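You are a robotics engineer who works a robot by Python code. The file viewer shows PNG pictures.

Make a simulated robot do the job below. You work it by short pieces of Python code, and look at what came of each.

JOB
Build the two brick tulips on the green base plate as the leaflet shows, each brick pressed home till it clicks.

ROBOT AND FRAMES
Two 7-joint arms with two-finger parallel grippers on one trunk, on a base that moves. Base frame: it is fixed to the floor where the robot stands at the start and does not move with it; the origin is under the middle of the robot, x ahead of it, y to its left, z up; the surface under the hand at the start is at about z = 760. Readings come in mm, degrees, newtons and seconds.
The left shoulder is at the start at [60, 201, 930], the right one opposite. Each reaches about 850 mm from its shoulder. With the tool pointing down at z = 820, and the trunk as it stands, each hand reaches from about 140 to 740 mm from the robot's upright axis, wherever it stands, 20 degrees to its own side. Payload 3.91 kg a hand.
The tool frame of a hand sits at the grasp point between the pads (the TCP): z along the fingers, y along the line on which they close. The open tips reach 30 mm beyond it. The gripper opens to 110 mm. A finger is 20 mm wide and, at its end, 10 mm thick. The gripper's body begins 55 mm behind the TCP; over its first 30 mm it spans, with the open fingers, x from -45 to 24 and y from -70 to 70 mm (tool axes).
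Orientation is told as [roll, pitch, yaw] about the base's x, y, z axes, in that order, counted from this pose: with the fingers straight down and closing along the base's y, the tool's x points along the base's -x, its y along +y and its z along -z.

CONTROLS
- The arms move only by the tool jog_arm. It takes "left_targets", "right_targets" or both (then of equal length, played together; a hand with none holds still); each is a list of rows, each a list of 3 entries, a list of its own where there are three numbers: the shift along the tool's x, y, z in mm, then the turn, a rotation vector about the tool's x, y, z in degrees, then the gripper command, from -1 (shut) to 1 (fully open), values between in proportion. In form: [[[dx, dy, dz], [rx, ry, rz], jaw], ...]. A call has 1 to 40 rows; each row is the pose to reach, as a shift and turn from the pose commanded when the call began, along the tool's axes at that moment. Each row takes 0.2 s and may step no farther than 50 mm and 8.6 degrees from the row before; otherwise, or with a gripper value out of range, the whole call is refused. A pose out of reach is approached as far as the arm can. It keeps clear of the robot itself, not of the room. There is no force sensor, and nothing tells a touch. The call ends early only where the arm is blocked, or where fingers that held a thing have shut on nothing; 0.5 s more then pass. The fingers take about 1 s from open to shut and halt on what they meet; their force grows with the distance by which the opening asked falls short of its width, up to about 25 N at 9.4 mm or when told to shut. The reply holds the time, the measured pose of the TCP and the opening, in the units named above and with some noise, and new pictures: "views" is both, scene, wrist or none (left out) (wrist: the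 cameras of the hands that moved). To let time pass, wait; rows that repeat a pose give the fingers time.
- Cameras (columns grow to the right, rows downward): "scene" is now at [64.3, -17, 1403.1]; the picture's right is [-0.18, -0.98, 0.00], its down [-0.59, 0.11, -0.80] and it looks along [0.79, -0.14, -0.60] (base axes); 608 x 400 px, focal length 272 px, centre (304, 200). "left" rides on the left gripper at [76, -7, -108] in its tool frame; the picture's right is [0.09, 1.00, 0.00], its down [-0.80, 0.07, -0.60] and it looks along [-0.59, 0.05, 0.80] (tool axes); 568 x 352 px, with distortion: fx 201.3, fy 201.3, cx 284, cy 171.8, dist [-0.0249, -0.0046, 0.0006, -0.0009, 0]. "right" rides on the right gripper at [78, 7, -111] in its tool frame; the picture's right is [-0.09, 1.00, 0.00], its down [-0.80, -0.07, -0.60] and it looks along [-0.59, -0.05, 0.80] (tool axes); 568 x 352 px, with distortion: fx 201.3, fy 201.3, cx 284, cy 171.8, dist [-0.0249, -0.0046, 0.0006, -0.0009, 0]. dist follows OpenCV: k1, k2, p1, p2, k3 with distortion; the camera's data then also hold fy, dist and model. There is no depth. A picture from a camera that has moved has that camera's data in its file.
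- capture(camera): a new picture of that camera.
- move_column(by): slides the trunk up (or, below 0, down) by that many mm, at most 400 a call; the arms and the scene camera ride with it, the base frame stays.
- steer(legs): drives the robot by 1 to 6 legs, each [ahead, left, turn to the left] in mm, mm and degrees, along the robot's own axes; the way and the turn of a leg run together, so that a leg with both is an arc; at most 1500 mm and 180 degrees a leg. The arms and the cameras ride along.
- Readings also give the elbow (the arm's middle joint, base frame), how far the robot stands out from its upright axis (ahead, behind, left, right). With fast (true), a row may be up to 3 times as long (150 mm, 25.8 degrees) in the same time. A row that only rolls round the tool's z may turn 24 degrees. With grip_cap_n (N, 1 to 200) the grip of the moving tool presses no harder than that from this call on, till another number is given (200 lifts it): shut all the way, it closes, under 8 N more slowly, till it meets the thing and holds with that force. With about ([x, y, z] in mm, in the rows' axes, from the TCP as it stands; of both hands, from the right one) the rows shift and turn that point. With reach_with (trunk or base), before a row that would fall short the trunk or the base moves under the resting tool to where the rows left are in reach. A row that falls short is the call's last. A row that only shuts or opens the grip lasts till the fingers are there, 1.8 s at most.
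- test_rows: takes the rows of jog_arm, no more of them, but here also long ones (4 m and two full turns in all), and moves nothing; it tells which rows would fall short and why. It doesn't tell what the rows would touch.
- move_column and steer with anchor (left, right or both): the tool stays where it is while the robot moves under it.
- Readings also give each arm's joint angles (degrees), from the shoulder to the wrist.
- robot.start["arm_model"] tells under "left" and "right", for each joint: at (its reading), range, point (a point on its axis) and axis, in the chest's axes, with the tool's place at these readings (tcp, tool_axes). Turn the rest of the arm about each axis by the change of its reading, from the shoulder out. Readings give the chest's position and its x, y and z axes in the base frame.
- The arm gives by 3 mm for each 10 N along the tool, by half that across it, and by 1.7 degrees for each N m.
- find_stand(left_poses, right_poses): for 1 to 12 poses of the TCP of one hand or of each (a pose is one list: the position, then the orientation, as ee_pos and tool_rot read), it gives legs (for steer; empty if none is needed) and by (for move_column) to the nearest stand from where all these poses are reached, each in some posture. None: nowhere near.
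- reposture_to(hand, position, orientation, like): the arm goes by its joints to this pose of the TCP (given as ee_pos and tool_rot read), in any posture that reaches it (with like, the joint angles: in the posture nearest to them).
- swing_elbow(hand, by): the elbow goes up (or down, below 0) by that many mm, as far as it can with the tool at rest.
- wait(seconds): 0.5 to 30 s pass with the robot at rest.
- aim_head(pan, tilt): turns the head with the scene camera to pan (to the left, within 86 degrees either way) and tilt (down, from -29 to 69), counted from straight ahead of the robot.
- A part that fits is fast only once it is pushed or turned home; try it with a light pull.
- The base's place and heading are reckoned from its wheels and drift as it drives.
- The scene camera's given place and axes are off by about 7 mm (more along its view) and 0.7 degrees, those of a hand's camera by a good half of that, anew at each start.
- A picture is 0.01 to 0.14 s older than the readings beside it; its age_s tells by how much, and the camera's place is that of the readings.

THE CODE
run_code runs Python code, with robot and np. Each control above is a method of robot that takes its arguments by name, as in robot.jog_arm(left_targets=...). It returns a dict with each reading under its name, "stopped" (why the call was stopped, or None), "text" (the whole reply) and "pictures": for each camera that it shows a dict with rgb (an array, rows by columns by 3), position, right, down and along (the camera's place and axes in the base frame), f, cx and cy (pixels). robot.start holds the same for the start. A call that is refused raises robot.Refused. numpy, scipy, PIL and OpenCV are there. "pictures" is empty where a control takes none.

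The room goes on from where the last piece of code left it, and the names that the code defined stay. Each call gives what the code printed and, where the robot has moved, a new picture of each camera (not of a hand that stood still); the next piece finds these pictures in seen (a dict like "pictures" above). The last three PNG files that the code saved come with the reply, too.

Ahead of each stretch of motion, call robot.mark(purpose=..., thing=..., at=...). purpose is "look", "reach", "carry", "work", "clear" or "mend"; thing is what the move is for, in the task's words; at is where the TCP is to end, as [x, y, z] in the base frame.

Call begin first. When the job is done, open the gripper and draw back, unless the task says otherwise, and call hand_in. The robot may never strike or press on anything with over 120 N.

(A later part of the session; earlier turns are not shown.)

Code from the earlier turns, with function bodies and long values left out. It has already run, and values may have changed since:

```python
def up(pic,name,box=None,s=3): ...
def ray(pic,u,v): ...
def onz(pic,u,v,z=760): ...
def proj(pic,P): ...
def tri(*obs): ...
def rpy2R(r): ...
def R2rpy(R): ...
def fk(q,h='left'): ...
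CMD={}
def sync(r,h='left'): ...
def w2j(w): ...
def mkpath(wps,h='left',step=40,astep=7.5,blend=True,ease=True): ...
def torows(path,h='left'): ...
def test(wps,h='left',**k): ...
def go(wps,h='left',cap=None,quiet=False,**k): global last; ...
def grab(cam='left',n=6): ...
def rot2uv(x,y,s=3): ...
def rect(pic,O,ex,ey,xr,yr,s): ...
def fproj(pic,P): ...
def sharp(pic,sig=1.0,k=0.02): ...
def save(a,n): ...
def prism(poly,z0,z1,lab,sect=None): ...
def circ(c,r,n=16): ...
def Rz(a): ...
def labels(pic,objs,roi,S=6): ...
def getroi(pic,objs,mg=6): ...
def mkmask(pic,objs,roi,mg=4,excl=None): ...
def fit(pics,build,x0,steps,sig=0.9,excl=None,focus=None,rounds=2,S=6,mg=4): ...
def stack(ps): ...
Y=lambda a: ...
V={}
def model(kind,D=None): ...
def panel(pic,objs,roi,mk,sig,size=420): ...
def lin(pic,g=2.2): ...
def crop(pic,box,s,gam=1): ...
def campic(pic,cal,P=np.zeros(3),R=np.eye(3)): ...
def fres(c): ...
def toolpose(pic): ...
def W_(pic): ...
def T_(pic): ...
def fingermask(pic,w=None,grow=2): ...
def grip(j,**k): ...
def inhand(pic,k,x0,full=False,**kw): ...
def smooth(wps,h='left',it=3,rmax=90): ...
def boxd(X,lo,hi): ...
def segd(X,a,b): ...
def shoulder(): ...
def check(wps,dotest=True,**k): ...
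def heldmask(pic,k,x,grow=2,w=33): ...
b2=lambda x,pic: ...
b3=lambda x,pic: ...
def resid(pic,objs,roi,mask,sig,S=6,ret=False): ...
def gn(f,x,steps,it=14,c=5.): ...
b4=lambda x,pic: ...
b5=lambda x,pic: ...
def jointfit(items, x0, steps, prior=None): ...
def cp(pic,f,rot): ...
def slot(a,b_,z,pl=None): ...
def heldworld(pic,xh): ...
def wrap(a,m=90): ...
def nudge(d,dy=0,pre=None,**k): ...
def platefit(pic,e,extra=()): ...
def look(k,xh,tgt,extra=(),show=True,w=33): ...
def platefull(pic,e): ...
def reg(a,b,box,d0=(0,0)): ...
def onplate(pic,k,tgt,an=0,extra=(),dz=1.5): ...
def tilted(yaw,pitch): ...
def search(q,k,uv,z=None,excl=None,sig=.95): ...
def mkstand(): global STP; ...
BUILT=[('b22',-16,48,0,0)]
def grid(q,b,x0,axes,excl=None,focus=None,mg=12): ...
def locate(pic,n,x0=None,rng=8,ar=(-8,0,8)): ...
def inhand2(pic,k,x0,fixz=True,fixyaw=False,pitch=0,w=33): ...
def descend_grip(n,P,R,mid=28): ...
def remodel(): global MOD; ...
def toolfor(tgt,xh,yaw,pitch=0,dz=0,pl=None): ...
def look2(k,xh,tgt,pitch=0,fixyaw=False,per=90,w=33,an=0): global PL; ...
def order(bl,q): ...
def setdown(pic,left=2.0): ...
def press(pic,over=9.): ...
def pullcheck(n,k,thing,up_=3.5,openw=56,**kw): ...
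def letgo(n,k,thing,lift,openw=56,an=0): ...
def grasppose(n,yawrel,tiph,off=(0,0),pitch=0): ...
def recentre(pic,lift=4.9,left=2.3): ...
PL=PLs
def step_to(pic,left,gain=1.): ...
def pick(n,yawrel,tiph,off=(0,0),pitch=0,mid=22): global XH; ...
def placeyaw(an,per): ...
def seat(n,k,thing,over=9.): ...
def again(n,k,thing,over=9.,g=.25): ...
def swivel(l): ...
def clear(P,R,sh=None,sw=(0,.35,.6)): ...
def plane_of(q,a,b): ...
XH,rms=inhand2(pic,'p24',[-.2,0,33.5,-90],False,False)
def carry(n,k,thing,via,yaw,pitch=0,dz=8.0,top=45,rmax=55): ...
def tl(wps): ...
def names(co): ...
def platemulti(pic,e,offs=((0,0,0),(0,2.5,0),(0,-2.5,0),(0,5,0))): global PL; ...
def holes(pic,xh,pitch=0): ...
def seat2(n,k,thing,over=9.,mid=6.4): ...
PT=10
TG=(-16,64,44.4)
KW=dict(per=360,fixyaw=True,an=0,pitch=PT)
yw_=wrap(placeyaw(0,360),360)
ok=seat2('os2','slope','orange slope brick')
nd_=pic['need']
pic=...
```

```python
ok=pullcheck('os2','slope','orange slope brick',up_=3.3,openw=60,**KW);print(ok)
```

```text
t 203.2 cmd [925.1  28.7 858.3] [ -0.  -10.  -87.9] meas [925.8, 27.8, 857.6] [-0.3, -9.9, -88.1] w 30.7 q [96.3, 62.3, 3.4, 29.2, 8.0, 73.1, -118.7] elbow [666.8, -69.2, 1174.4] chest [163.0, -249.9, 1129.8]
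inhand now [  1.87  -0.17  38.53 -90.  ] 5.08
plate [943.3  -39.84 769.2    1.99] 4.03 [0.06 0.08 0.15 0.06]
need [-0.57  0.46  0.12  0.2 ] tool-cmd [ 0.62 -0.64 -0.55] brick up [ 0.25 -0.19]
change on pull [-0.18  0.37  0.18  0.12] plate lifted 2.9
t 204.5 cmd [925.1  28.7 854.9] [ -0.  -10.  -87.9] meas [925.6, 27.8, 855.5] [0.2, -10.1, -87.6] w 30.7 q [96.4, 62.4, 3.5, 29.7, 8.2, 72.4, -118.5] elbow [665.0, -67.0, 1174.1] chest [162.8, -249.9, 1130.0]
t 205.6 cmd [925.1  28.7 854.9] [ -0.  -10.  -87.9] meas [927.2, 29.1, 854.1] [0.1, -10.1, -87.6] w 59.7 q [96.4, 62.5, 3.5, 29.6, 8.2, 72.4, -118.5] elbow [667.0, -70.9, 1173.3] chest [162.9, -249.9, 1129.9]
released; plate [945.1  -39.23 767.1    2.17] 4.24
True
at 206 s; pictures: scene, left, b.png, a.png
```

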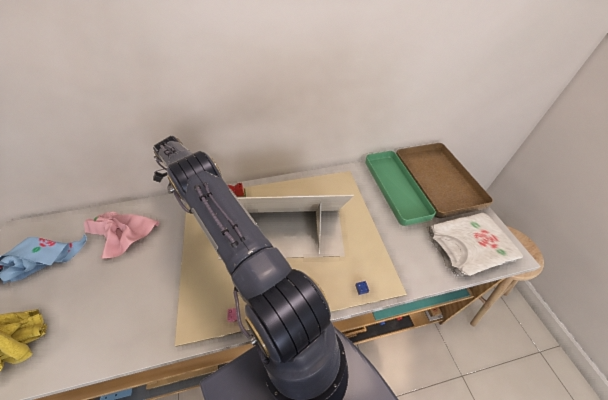

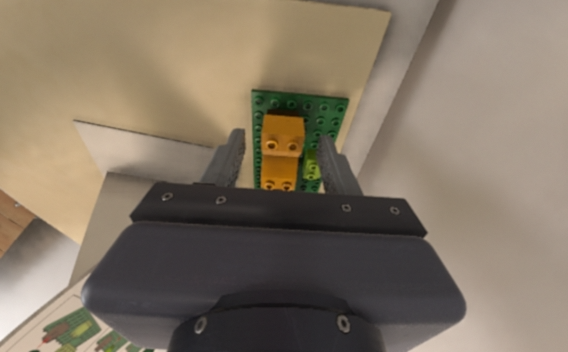

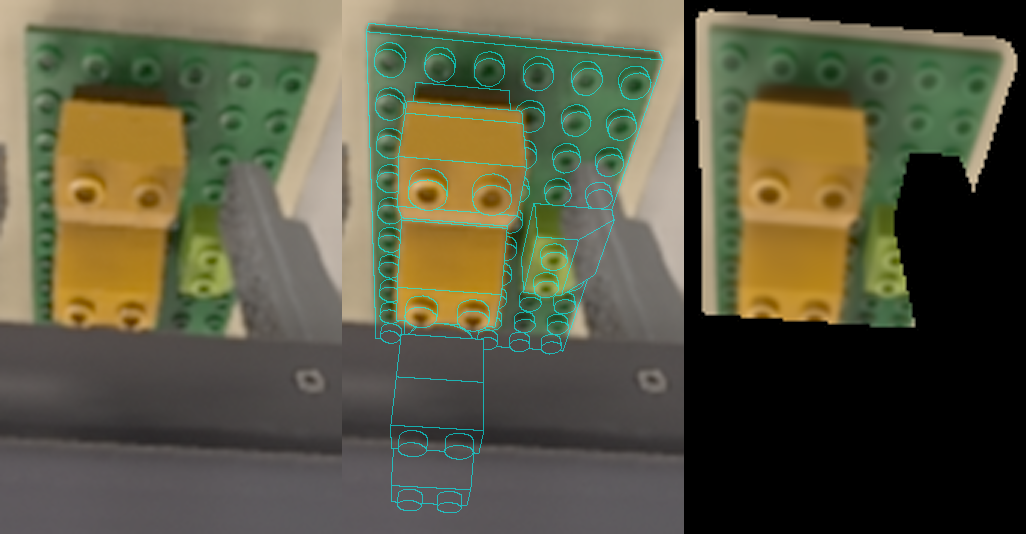

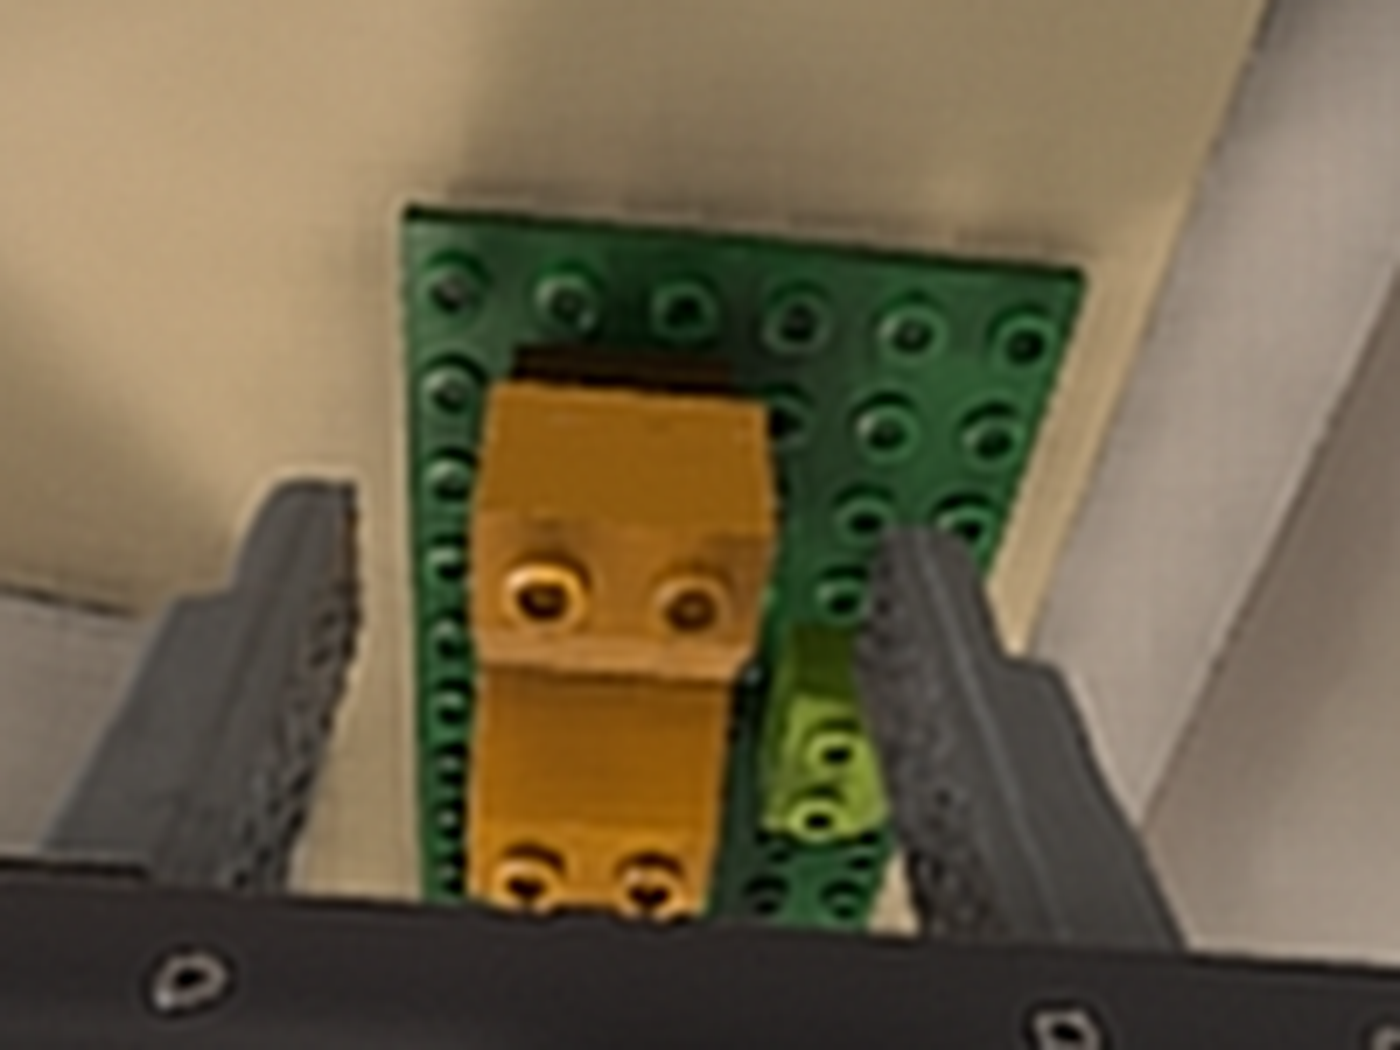

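```python
Pc_,Rc_=CMD['left'];qT_=T_(V['os2l'])
pts_=np.array([slot(a,b,z) for a,b,z in[(-48,96,0),(48,96,0),(48,-96,0),(-48,-96,0),(-16,-80,88),(-16,-16,88),(-16,80,68)]])
Pe_,Re_=np.array([860.,70,955]),tilted(-58,30)
print(np.round(fproj(qT_,(pts_-Pe_)@Re_)))
wp_=smooth([(Pc_+[0,8,55],Rc_),(Pe_,Re_,1.)],rmax=25)
robot.mark(purpose='clear',thing='brick tulips',at=Pe_.tolist())
assert check(wp_,step=35)
go(wp_,step=35)
V['end']=pic=grab();up(sharp(pic),'a.png',(194,50,394,200),7)
pl_=platemulti(pic,fingermask(pic),offs=((0,0,0),(2,0,0),(0,2,0),(0,-2,0)))
platefit(pic,fingermask(pic),order(BUILT,W_(pic)));save(panel(*fit.last[0],size=700),'b.png')
```

```text
[[304.  40.]
 [355.  78.]
 [282. 136.]
 [241. 119.]
 [255. 161.]
 [274. 147.]
 [316. 102.]]
rows 8 min clearance hand/arm/wall [65. 63. 58.] at [0 0 0] reach 580.0 628.0
every row is in reach
t 207.7 cmd [860.  70. 955.] [  0. -30. -58.] meas [861.1, 68.8, 953.1] [0.0, -29.8, -57.8] w 109.7 q [115.8, 45.5, 12.4, 53.9, 28.9, 69.7, -111.1] elbow [592.8, -21.9, 1278.0] chest [162.6, -249.7, 1129.9]
(0, 0, 0) [945.45 -41.93 767.66   2.24] 3.66
(2, 0, 0) [945.29 -41.67 767.87   2.24] 3.66
(0, 2, 0) [945.36 -41.75 767.77   2.23] 3.66
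(0, -2, 0) [945.43 -41.86 767.7    2.22] 3.66
at 208 s; pictures: scene, left, a.png, b.png
```

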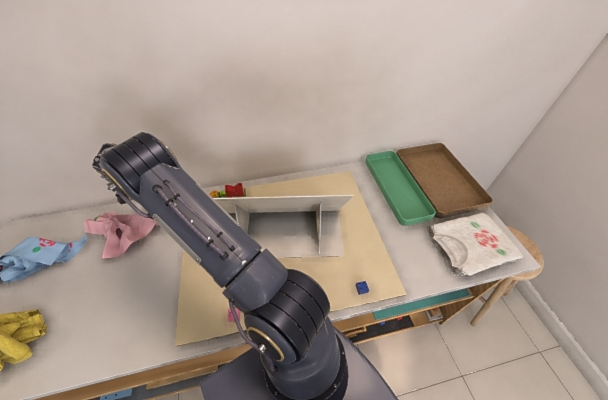

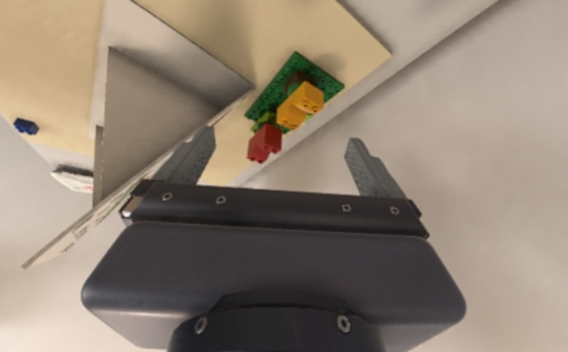

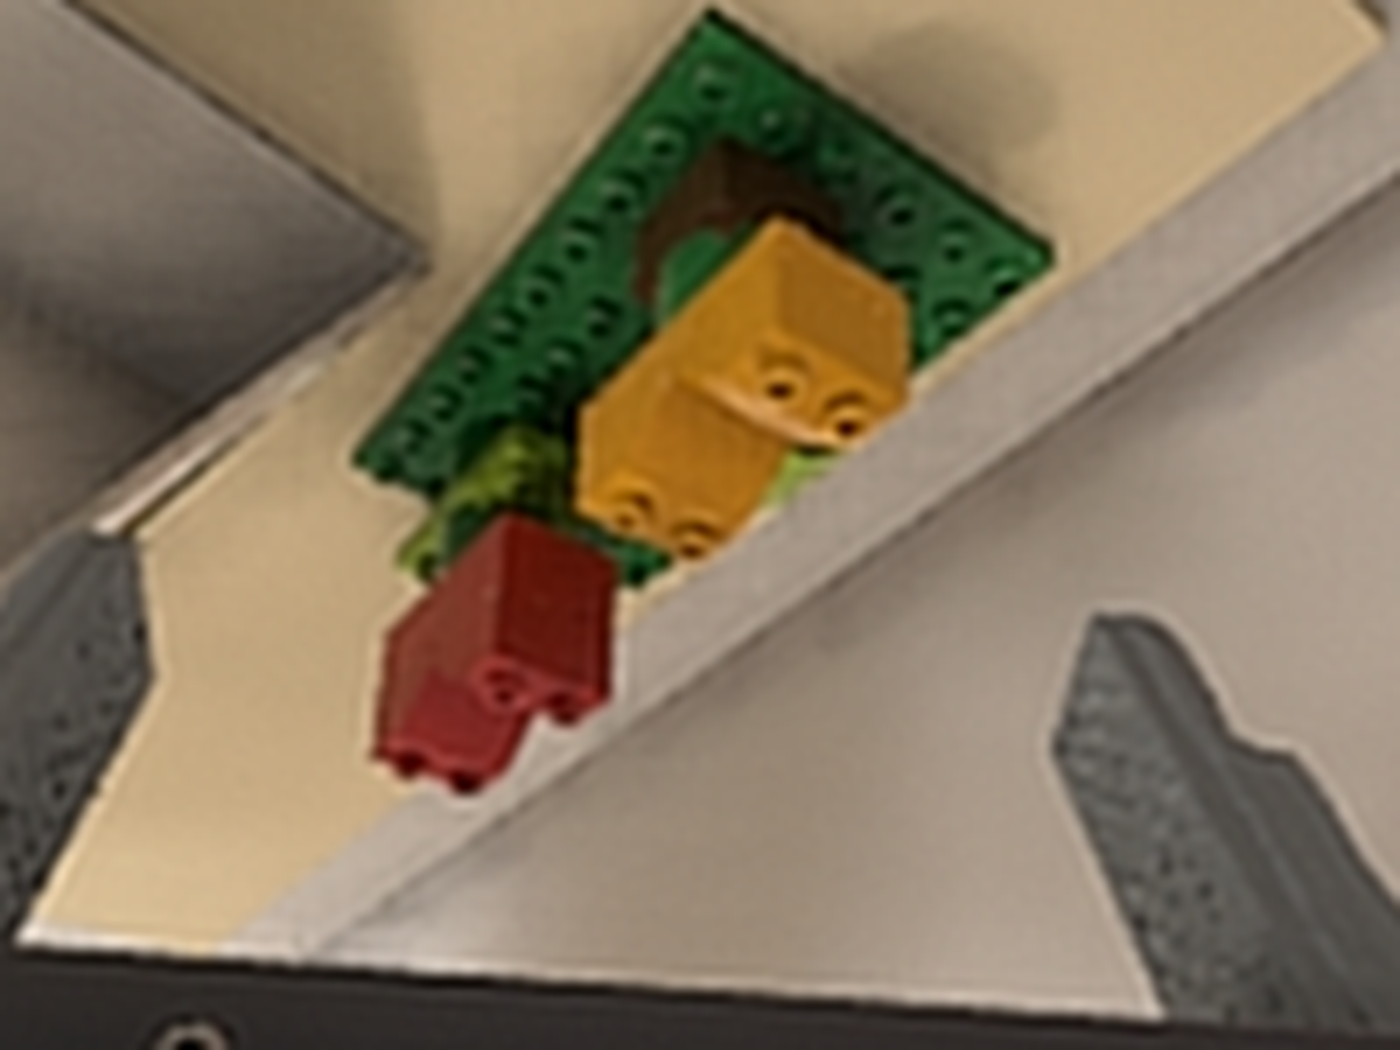

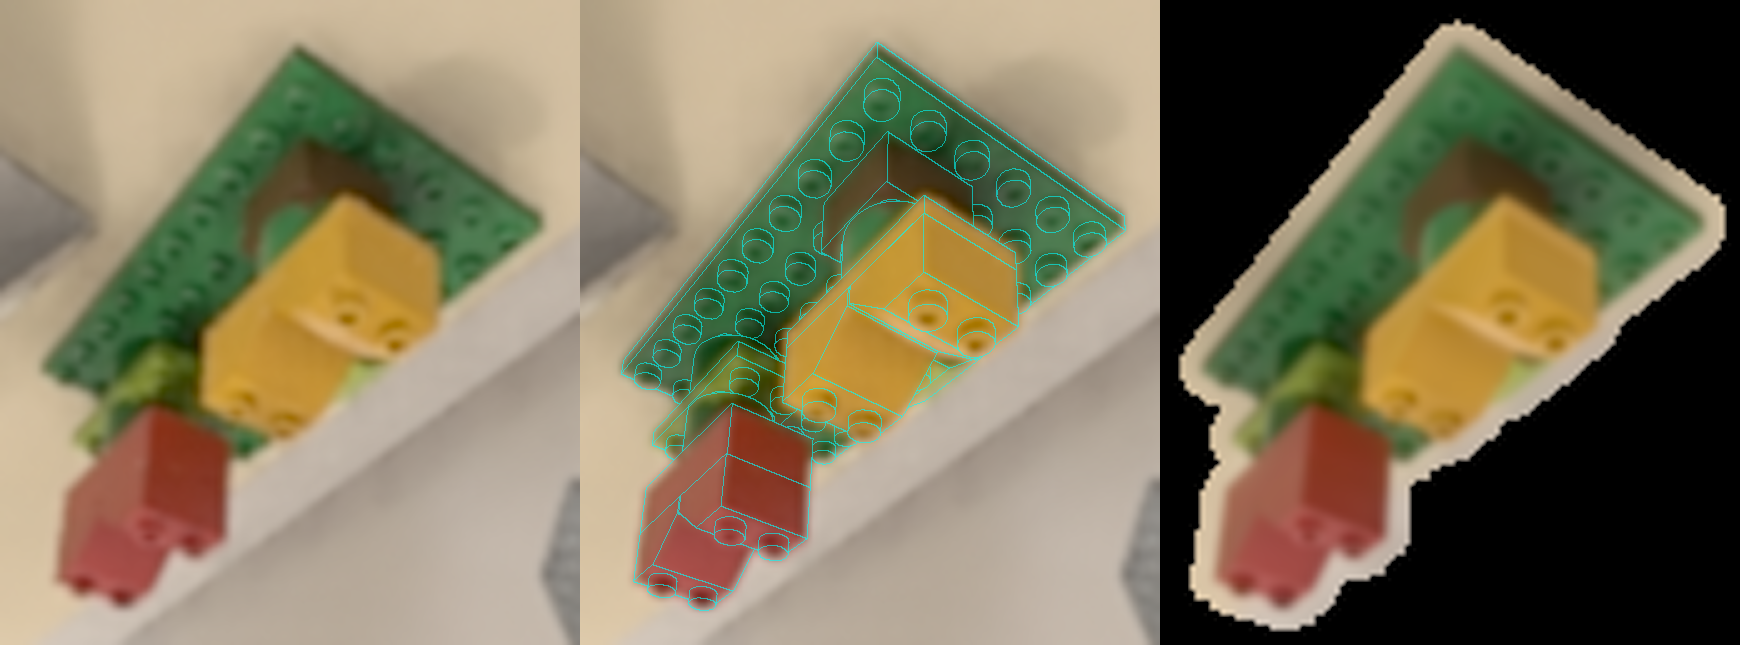

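```python
up(sharp(V['rs2h']),'a.png',(320,0,568,180),6)
up(sharp(grab('scene')),'b.png',(160,150,420,360),5)
print(BUILT, np.hypot(PL[0]-949.5,PL[1]+27.3))
```

```text
[('b22', -16, 48, 0, 0), ('round', -16, -48, 0, 0), ('slope', 32, 0, 0, 90), ('p24', -16, -48, 19.2, 0), ('round', -16, -48, 25.2, 0), ('round', -16, 48, 19.2, 0), ('b24', -16, -48, 44.4, 0), ('p24', -16, 48, 38.4, 0), ('slope', -16, 32, 44.4, 180), ('slope', -16, -64, 63.6, 180), ('slope', -16, -32, 63.6, 0), ('slope', -16, 64, 44.4, 0)] 15.034625508520925
at 208 s; pictures: a.png, b.png
```

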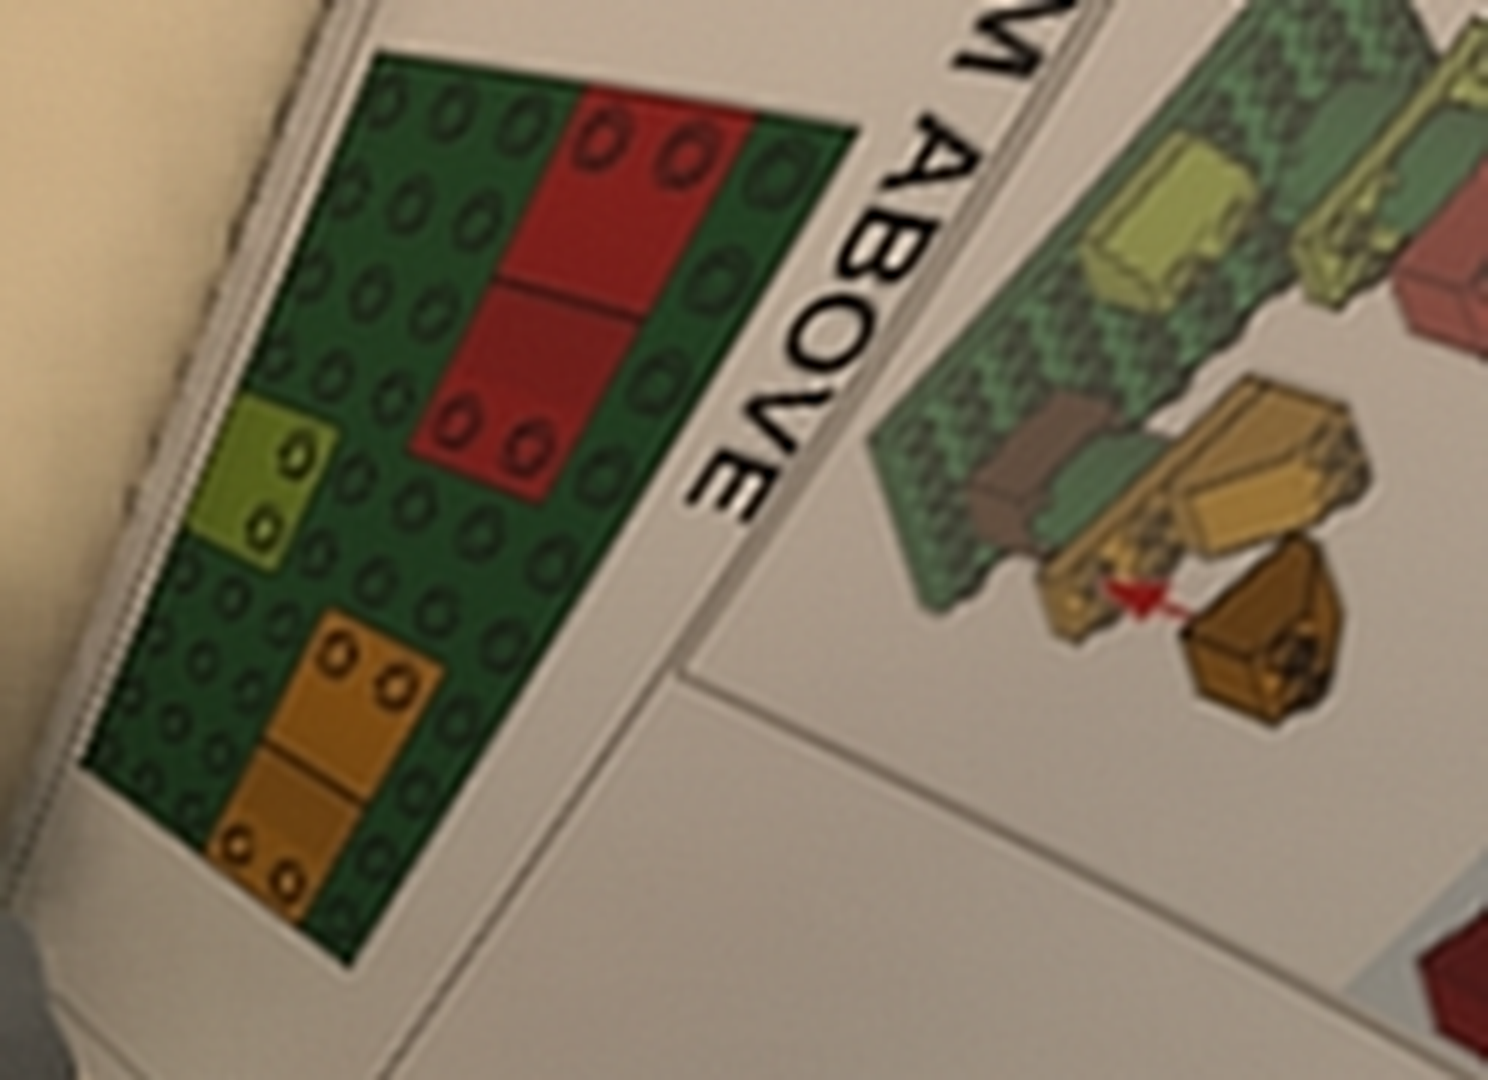

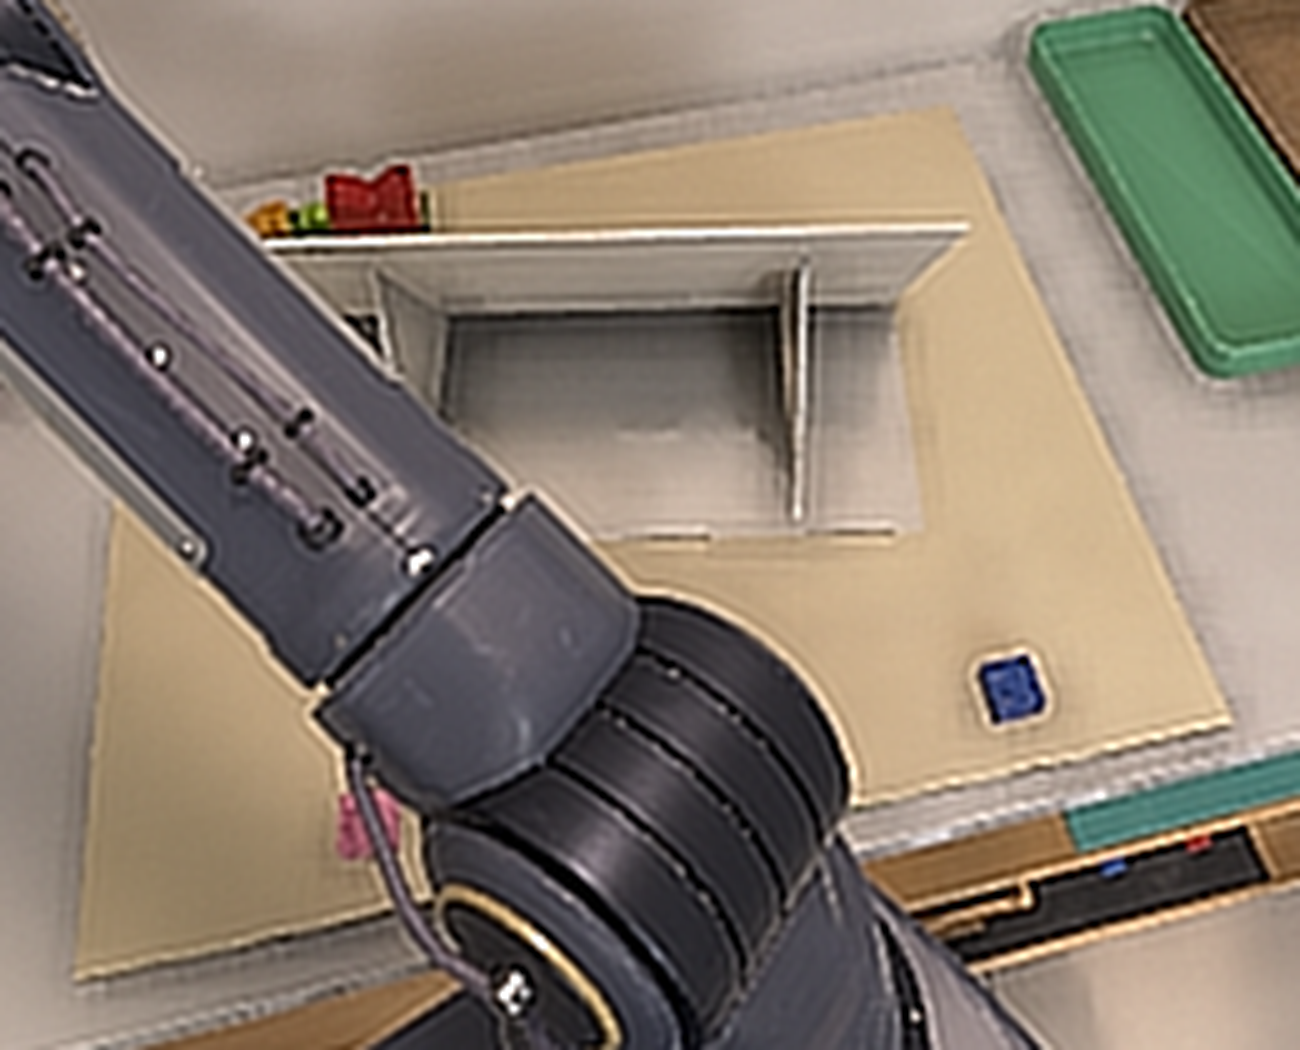

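Request:
hand_in()

```text
Handed in.
```

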